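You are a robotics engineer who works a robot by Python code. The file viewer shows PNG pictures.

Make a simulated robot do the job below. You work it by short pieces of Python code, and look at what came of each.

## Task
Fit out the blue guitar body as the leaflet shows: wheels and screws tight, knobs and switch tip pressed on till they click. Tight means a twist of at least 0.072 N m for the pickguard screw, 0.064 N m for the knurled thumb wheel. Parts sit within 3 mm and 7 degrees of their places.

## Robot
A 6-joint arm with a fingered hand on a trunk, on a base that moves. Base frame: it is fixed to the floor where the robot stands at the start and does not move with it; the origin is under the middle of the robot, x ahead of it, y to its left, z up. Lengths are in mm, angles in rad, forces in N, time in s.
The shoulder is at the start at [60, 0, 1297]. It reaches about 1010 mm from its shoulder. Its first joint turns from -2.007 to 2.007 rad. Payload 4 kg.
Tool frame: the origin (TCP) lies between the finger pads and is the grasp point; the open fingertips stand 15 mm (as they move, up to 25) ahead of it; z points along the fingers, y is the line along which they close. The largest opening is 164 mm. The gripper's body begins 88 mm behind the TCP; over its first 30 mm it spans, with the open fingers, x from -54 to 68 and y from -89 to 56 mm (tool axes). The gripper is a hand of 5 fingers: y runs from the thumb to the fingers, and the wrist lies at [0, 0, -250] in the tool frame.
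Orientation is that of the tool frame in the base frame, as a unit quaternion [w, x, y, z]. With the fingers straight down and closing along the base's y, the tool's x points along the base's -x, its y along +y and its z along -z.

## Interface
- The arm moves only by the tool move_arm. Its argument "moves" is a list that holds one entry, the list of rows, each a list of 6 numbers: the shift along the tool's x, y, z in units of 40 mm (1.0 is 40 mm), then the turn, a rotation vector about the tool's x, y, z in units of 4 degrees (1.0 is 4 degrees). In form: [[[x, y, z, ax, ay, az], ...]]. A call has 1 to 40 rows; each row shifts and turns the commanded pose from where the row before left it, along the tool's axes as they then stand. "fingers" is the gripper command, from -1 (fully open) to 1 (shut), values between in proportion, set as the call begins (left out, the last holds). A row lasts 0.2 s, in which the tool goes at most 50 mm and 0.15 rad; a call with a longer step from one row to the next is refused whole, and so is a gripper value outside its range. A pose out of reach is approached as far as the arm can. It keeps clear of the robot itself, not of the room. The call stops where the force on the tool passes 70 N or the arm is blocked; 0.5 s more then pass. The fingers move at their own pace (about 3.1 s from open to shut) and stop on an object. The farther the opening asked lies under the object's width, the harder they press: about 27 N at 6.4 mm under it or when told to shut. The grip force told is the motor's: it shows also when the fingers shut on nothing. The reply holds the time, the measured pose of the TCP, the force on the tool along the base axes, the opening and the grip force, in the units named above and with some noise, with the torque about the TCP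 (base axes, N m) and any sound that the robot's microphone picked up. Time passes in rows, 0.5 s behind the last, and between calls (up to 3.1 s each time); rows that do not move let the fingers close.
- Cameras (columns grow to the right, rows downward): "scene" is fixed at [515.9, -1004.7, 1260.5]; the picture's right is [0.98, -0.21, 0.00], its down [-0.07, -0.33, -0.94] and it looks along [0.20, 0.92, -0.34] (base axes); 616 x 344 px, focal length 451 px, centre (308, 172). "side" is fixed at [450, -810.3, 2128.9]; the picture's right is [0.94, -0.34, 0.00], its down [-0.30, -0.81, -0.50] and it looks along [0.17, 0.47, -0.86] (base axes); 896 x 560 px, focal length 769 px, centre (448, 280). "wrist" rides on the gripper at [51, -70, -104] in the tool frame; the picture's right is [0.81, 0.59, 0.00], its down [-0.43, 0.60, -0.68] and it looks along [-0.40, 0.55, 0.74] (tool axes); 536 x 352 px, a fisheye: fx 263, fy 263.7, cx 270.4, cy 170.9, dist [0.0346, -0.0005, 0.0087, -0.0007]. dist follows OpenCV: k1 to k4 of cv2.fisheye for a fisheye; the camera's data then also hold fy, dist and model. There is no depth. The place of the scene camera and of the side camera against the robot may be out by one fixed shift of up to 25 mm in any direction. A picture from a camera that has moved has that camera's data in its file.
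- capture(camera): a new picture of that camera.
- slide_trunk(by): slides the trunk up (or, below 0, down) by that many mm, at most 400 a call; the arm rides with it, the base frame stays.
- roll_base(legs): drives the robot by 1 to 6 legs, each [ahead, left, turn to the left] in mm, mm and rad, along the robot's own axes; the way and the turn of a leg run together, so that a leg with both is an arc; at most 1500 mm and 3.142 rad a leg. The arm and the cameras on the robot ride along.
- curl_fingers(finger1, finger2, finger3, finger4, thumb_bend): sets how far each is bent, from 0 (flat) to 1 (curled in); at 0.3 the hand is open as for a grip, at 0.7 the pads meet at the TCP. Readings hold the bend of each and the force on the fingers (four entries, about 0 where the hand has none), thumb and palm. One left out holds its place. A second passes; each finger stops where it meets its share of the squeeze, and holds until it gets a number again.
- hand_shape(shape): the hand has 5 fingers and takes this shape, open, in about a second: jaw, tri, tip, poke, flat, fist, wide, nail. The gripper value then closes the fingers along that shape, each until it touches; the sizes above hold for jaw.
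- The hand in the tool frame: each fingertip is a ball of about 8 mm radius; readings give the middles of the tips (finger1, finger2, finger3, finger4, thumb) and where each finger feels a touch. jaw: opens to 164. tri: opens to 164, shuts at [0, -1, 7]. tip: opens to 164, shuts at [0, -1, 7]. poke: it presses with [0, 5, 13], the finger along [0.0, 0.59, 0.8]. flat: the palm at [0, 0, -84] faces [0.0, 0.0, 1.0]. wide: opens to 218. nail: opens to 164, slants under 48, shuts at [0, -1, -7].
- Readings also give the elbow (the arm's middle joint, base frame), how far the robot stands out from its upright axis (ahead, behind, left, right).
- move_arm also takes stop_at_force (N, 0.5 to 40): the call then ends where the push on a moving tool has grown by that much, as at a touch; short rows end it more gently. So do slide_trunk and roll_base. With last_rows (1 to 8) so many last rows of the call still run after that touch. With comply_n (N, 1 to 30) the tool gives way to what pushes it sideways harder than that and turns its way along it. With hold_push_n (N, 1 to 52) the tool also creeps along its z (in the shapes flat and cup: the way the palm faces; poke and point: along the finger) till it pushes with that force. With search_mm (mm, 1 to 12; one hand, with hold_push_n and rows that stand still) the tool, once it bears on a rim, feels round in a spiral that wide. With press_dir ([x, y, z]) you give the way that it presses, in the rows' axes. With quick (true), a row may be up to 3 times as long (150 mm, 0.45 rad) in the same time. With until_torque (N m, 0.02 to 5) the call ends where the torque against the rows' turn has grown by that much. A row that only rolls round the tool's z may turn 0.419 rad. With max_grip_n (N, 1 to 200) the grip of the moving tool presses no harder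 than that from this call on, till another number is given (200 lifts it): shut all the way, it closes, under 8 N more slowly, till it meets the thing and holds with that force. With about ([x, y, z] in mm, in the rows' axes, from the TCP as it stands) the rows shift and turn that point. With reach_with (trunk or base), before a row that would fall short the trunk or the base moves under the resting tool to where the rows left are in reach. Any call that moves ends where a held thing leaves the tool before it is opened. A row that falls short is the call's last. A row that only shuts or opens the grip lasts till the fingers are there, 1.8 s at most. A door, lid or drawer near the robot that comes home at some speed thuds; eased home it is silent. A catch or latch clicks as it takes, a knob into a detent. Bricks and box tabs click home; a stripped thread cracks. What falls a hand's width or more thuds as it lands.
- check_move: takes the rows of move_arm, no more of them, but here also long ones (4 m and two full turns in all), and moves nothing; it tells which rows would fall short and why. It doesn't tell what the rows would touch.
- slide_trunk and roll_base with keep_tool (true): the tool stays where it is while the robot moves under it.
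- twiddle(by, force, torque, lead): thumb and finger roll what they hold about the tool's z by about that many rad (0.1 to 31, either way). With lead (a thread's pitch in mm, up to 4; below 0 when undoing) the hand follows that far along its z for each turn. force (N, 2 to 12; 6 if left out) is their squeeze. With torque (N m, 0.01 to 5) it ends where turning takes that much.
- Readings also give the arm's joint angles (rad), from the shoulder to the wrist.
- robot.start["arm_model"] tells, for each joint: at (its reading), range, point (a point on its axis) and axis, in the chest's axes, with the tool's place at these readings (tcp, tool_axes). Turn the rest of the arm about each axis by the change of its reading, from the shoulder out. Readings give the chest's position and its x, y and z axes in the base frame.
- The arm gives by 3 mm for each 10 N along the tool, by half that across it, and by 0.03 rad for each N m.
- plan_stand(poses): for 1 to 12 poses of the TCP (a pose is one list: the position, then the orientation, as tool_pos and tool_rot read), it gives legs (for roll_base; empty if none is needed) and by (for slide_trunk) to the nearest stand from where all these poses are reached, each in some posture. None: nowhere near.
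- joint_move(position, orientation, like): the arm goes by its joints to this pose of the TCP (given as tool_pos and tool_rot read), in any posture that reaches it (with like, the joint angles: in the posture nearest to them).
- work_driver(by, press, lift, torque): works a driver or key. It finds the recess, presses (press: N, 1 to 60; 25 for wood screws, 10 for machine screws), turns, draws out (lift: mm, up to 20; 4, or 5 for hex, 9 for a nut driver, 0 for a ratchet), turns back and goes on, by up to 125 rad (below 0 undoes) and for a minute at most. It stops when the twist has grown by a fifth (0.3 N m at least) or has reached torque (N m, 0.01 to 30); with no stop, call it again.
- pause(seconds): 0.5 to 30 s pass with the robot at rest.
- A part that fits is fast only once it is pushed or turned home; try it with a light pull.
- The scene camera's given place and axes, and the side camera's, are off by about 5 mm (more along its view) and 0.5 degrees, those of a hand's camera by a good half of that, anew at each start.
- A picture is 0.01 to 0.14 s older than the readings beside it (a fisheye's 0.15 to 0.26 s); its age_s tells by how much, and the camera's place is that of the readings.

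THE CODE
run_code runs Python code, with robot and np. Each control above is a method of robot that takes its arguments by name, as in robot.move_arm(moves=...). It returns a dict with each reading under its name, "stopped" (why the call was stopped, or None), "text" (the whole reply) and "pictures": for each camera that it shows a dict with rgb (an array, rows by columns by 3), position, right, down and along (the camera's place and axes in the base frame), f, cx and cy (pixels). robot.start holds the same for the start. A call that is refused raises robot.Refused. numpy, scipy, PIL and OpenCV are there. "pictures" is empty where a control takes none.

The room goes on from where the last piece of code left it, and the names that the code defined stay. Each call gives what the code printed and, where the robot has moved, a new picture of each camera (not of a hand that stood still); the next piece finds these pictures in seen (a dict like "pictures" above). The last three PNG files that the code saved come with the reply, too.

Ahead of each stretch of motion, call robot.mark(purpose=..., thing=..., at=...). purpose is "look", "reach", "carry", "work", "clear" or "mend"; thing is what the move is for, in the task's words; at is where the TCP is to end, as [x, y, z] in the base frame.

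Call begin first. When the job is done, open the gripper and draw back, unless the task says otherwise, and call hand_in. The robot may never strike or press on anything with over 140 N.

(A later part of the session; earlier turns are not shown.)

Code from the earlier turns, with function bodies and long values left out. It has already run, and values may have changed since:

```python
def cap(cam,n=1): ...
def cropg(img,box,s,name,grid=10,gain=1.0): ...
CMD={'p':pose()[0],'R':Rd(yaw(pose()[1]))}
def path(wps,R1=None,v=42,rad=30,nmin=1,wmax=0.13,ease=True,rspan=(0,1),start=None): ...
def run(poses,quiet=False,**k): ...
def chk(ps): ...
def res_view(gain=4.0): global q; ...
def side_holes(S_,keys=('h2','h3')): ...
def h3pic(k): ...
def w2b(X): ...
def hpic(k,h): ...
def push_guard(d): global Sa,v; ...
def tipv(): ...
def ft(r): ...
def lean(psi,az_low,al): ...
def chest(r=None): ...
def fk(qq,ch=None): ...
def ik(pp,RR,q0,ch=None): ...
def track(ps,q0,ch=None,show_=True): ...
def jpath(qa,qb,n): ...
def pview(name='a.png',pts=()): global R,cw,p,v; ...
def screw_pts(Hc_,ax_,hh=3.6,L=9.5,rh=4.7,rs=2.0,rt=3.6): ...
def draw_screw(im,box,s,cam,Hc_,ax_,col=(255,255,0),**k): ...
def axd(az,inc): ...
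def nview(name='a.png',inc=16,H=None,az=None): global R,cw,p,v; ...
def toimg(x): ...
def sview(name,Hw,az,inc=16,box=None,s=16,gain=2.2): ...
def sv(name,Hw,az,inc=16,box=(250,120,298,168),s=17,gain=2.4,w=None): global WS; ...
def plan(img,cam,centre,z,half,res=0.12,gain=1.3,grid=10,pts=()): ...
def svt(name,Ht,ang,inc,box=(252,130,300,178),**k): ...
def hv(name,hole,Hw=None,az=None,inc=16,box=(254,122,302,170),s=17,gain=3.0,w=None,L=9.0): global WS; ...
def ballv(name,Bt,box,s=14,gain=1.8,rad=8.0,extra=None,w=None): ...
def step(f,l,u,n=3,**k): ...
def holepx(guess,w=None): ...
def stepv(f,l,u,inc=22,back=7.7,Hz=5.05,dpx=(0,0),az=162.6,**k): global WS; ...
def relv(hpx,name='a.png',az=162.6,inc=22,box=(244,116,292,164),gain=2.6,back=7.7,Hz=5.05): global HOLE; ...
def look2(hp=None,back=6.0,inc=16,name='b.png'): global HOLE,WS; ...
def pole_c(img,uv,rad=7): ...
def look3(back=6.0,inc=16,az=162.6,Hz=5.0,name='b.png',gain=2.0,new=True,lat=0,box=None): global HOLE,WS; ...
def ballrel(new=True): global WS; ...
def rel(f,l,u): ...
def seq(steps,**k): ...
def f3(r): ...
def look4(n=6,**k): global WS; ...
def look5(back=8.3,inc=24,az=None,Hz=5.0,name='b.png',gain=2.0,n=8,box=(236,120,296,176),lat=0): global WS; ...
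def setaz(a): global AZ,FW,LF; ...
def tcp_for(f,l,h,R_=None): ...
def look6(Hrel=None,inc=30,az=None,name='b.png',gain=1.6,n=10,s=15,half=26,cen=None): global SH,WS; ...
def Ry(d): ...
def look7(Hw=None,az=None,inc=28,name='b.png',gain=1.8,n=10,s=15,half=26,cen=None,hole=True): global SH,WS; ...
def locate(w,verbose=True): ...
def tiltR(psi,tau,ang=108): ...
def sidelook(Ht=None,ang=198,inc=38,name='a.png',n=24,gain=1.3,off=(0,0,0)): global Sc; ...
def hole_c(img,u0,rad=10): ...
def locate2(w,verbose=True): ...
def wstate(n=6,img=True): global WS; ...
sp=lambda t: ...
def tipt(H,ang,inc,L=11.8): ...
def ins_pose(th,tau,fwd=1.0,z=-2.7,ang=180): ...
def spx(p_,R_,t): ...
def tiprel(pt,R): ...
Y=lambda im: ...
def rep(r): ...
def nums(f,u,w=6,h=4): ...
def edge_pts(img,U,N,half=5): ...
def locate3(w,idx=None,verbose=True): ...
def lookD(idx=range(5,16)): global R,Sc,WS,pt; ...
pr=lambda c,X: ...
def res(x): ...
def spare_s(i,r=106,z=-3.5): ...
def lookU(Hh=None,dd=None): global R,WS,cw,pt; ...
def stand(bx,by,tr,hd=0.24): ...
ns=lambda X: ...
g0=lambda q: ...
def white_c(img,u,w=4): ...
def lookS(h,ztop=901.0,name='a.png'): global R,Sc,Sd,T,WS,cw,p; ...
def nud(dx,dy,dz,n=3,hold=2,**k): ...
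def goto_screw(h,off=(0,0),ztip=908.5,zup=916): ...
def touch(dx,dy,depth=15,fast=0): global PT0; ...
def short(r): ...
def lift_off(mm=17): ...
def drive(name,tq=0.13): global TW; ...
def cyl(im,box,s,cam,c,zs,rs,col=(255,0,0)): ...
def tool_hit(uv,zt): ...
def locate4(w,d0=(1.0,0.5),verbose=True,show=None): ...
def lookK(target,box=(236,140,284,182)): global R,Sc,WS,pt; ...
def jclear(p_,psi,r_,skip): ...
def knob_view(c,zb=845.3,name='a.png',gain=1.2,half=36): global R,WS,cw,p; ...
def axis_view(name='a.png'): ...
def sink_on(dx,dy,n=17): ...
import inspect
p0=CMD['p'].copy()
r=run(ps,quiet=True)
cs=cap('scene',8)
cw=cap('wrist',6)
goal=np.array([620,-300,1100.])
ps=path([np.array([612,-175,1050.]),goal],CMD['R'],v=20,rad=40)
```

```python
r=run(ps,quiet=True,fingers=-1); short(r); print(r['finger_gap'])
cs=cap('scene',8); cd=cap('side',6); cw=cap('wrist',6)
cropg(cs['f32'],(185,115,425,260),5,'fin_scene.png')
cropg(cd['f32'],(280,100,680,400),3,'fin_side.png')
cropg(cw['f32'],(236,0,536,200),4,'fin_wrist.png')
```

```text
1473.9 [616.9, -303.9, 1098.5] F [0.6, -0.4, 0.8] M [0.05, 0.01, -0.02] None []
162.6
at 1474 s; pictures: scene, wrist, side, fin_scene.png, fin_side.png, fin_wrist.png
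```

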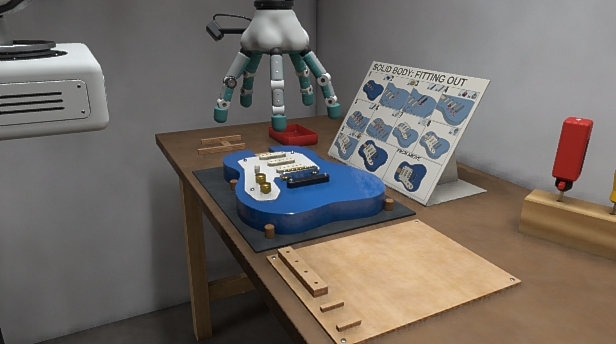

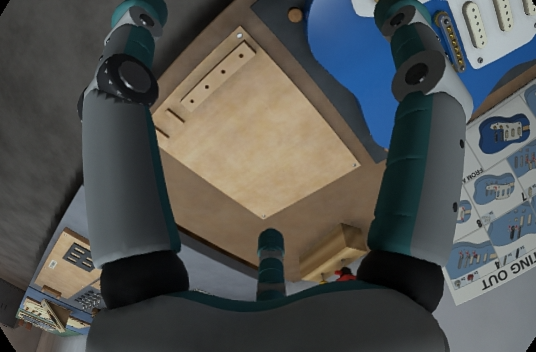

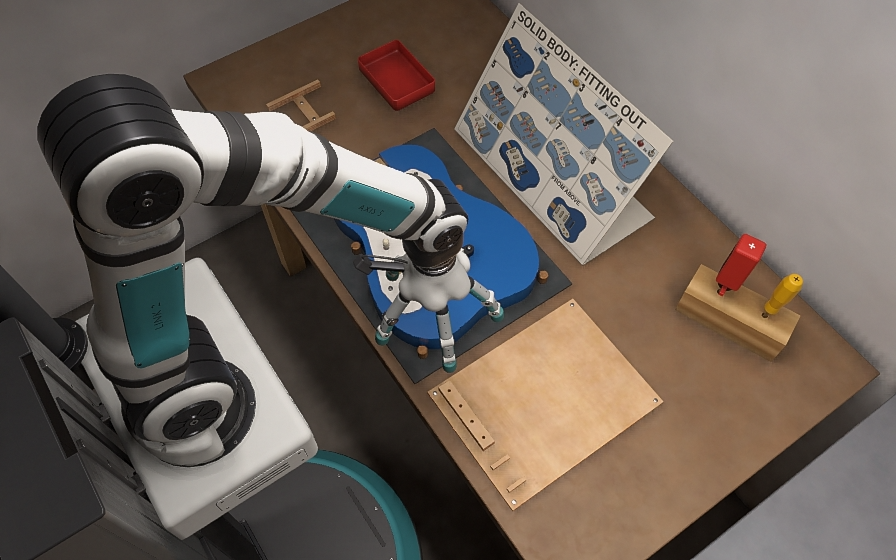

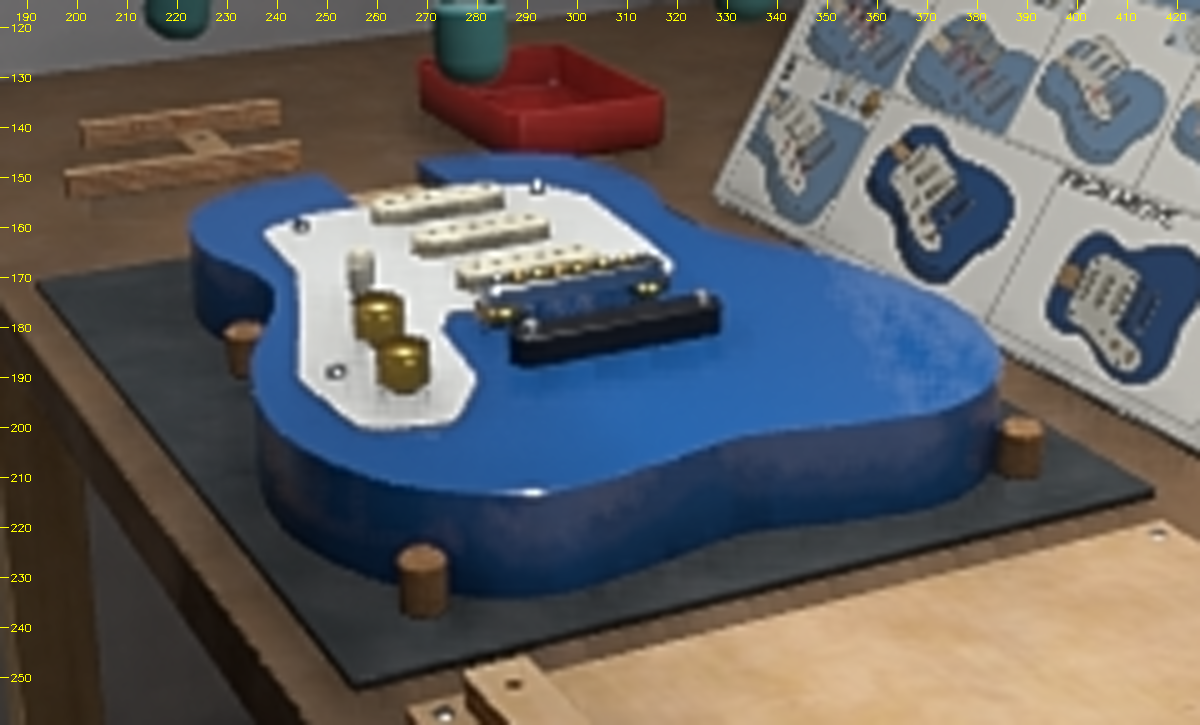

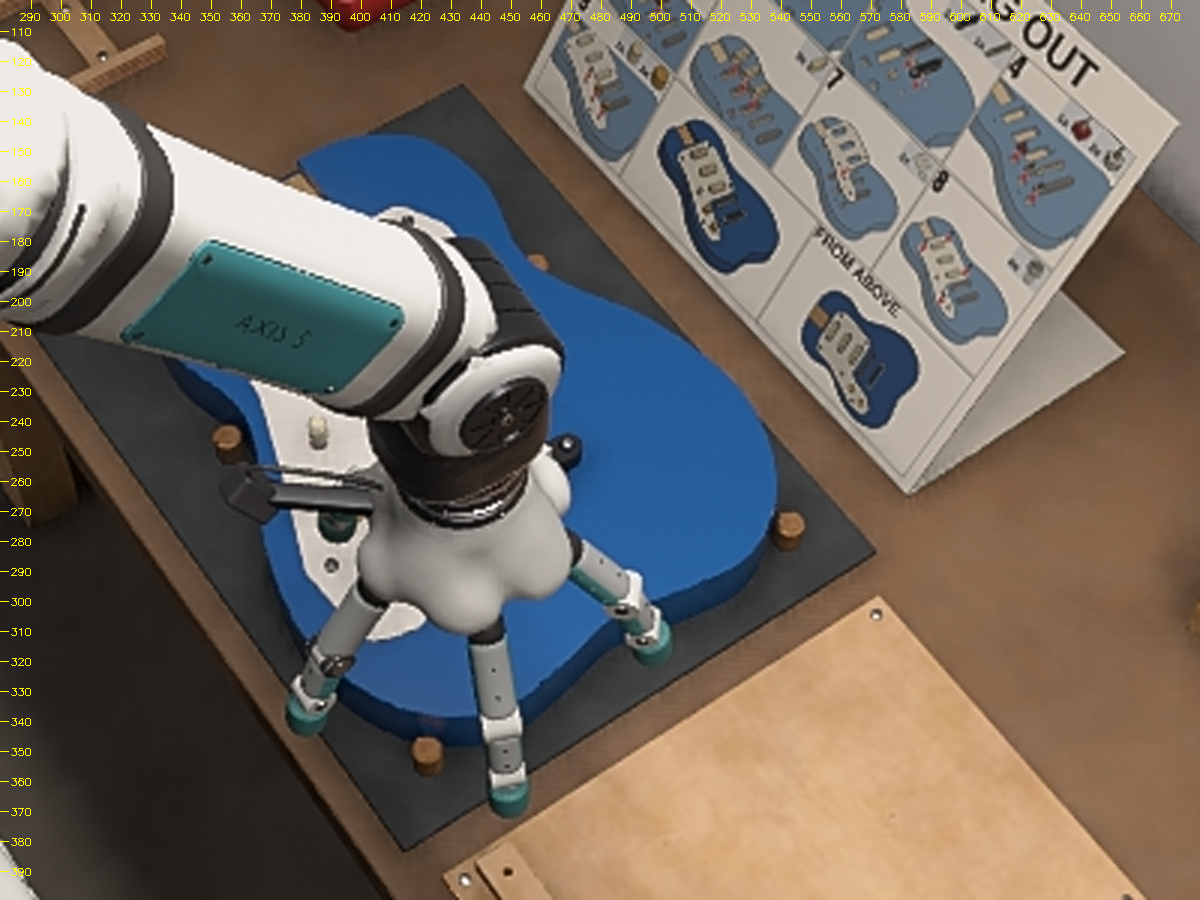

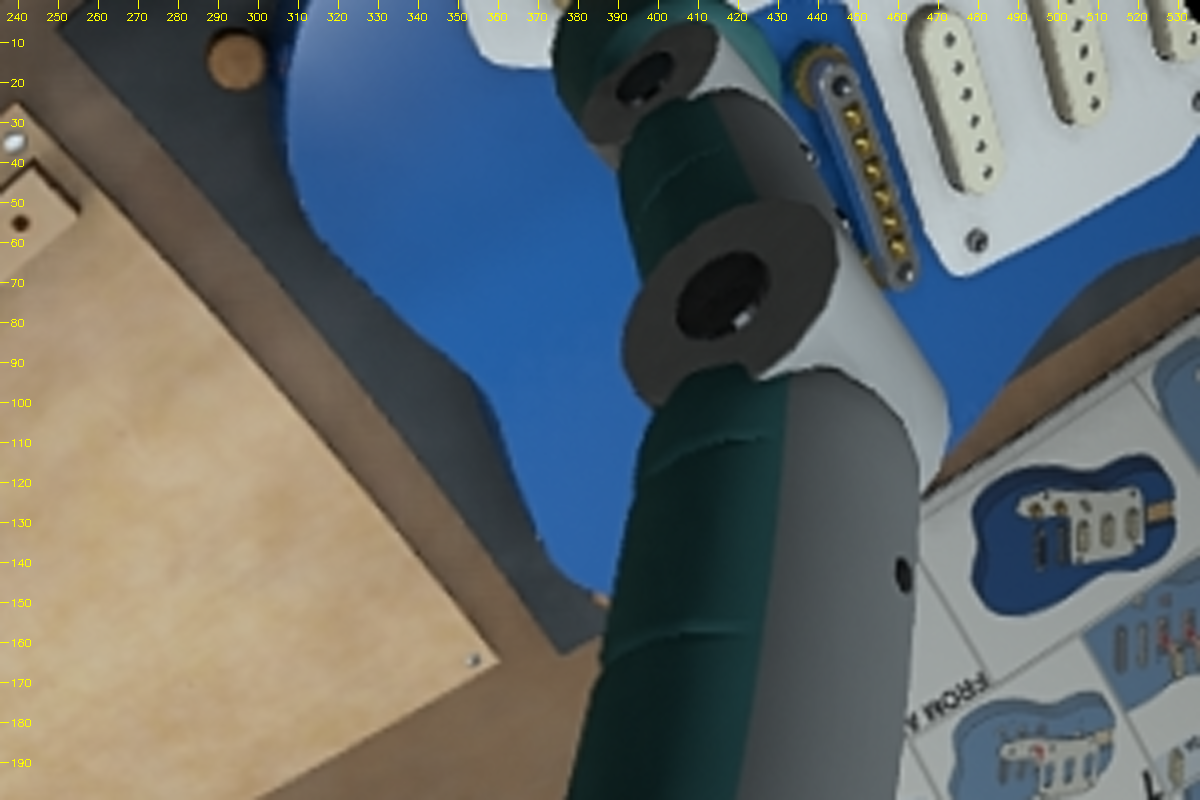

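```python
from PIL import Image
s0=robot.start['pictures']
a=np.asarray(s0['side']['rgb']); b=np.clip(cd['f32'],0,255).astype(np.uint8)
Image.fromarray(np.vstack([a[:520,180:896],b[:520,180:896]])).save('cmp_side.png')
a=np.asarray(s0['scene']['rgb']); b=np.clip(cs['f32'],0,255).astype(np.uint8)
Image.fromarray(np.vstack([a,b])).resize((1232,1376),Image.LANCZOS).save('cmp_scene.png')
```

```text
at 1474 s; pictures: cmp_side.png, cmp_scene.png
```

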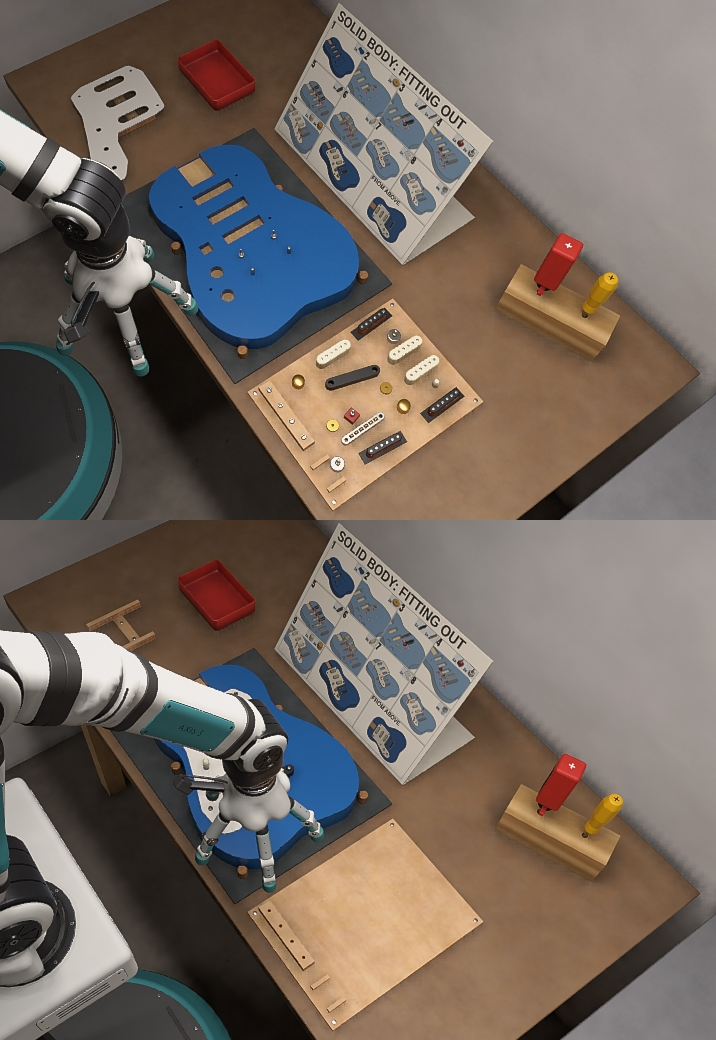

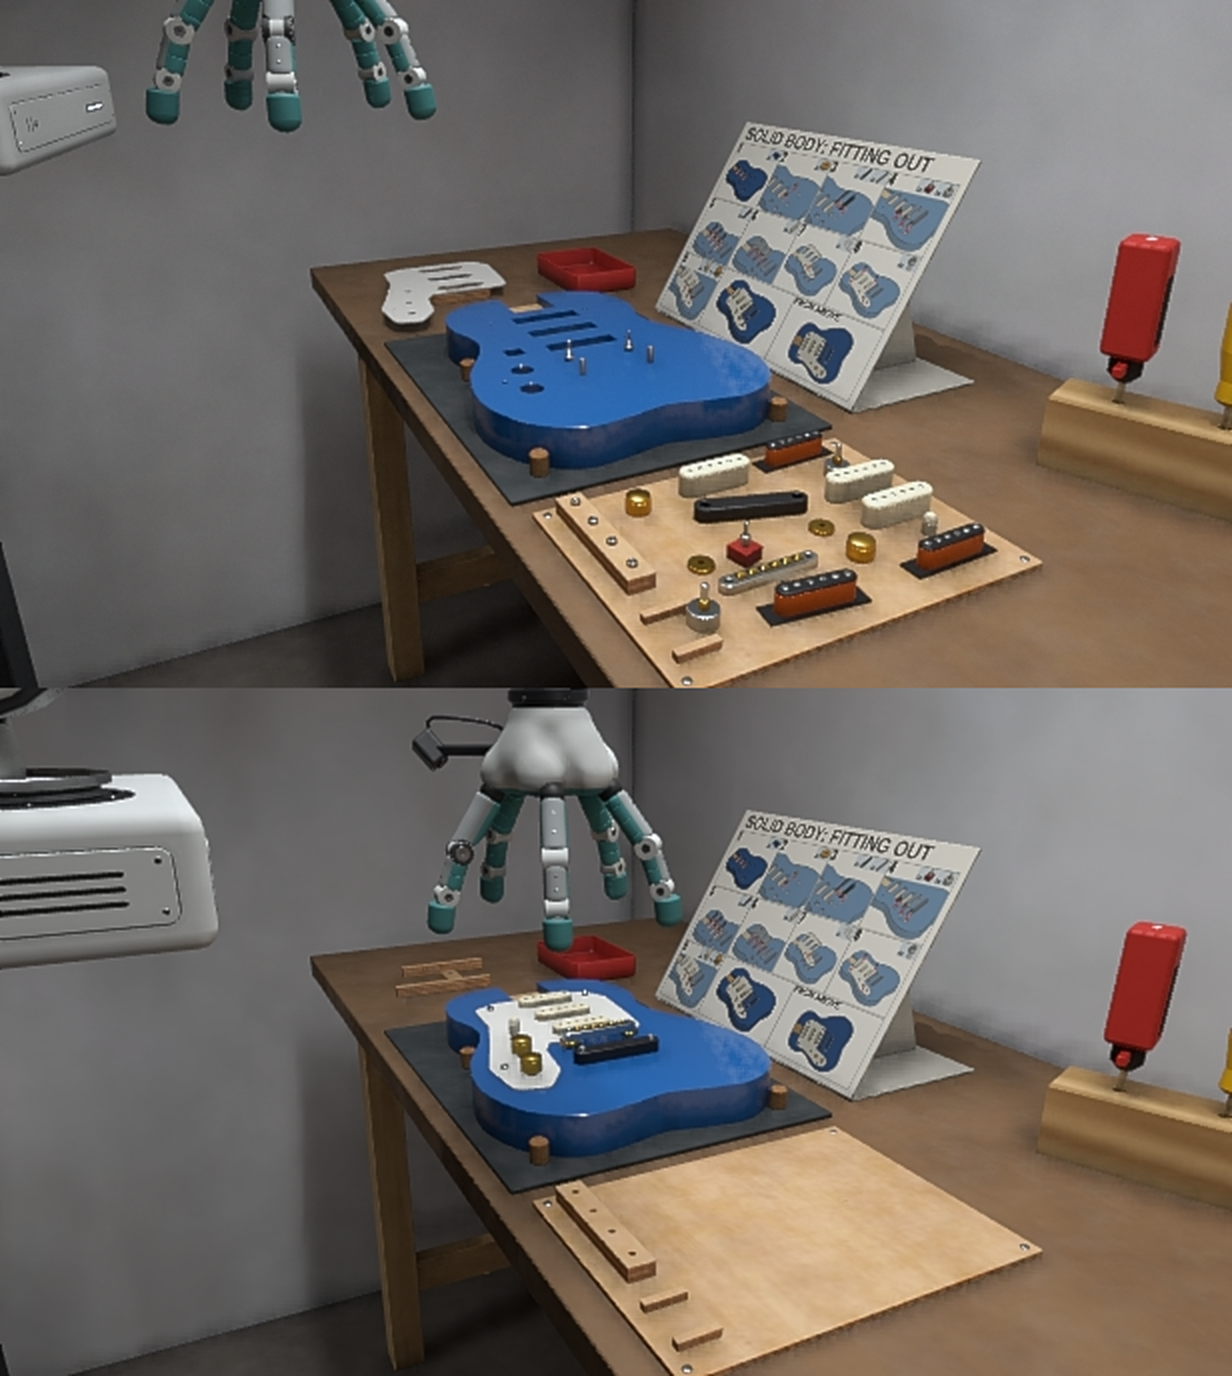

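Request:
hand_in()

```text
Handed in.
```

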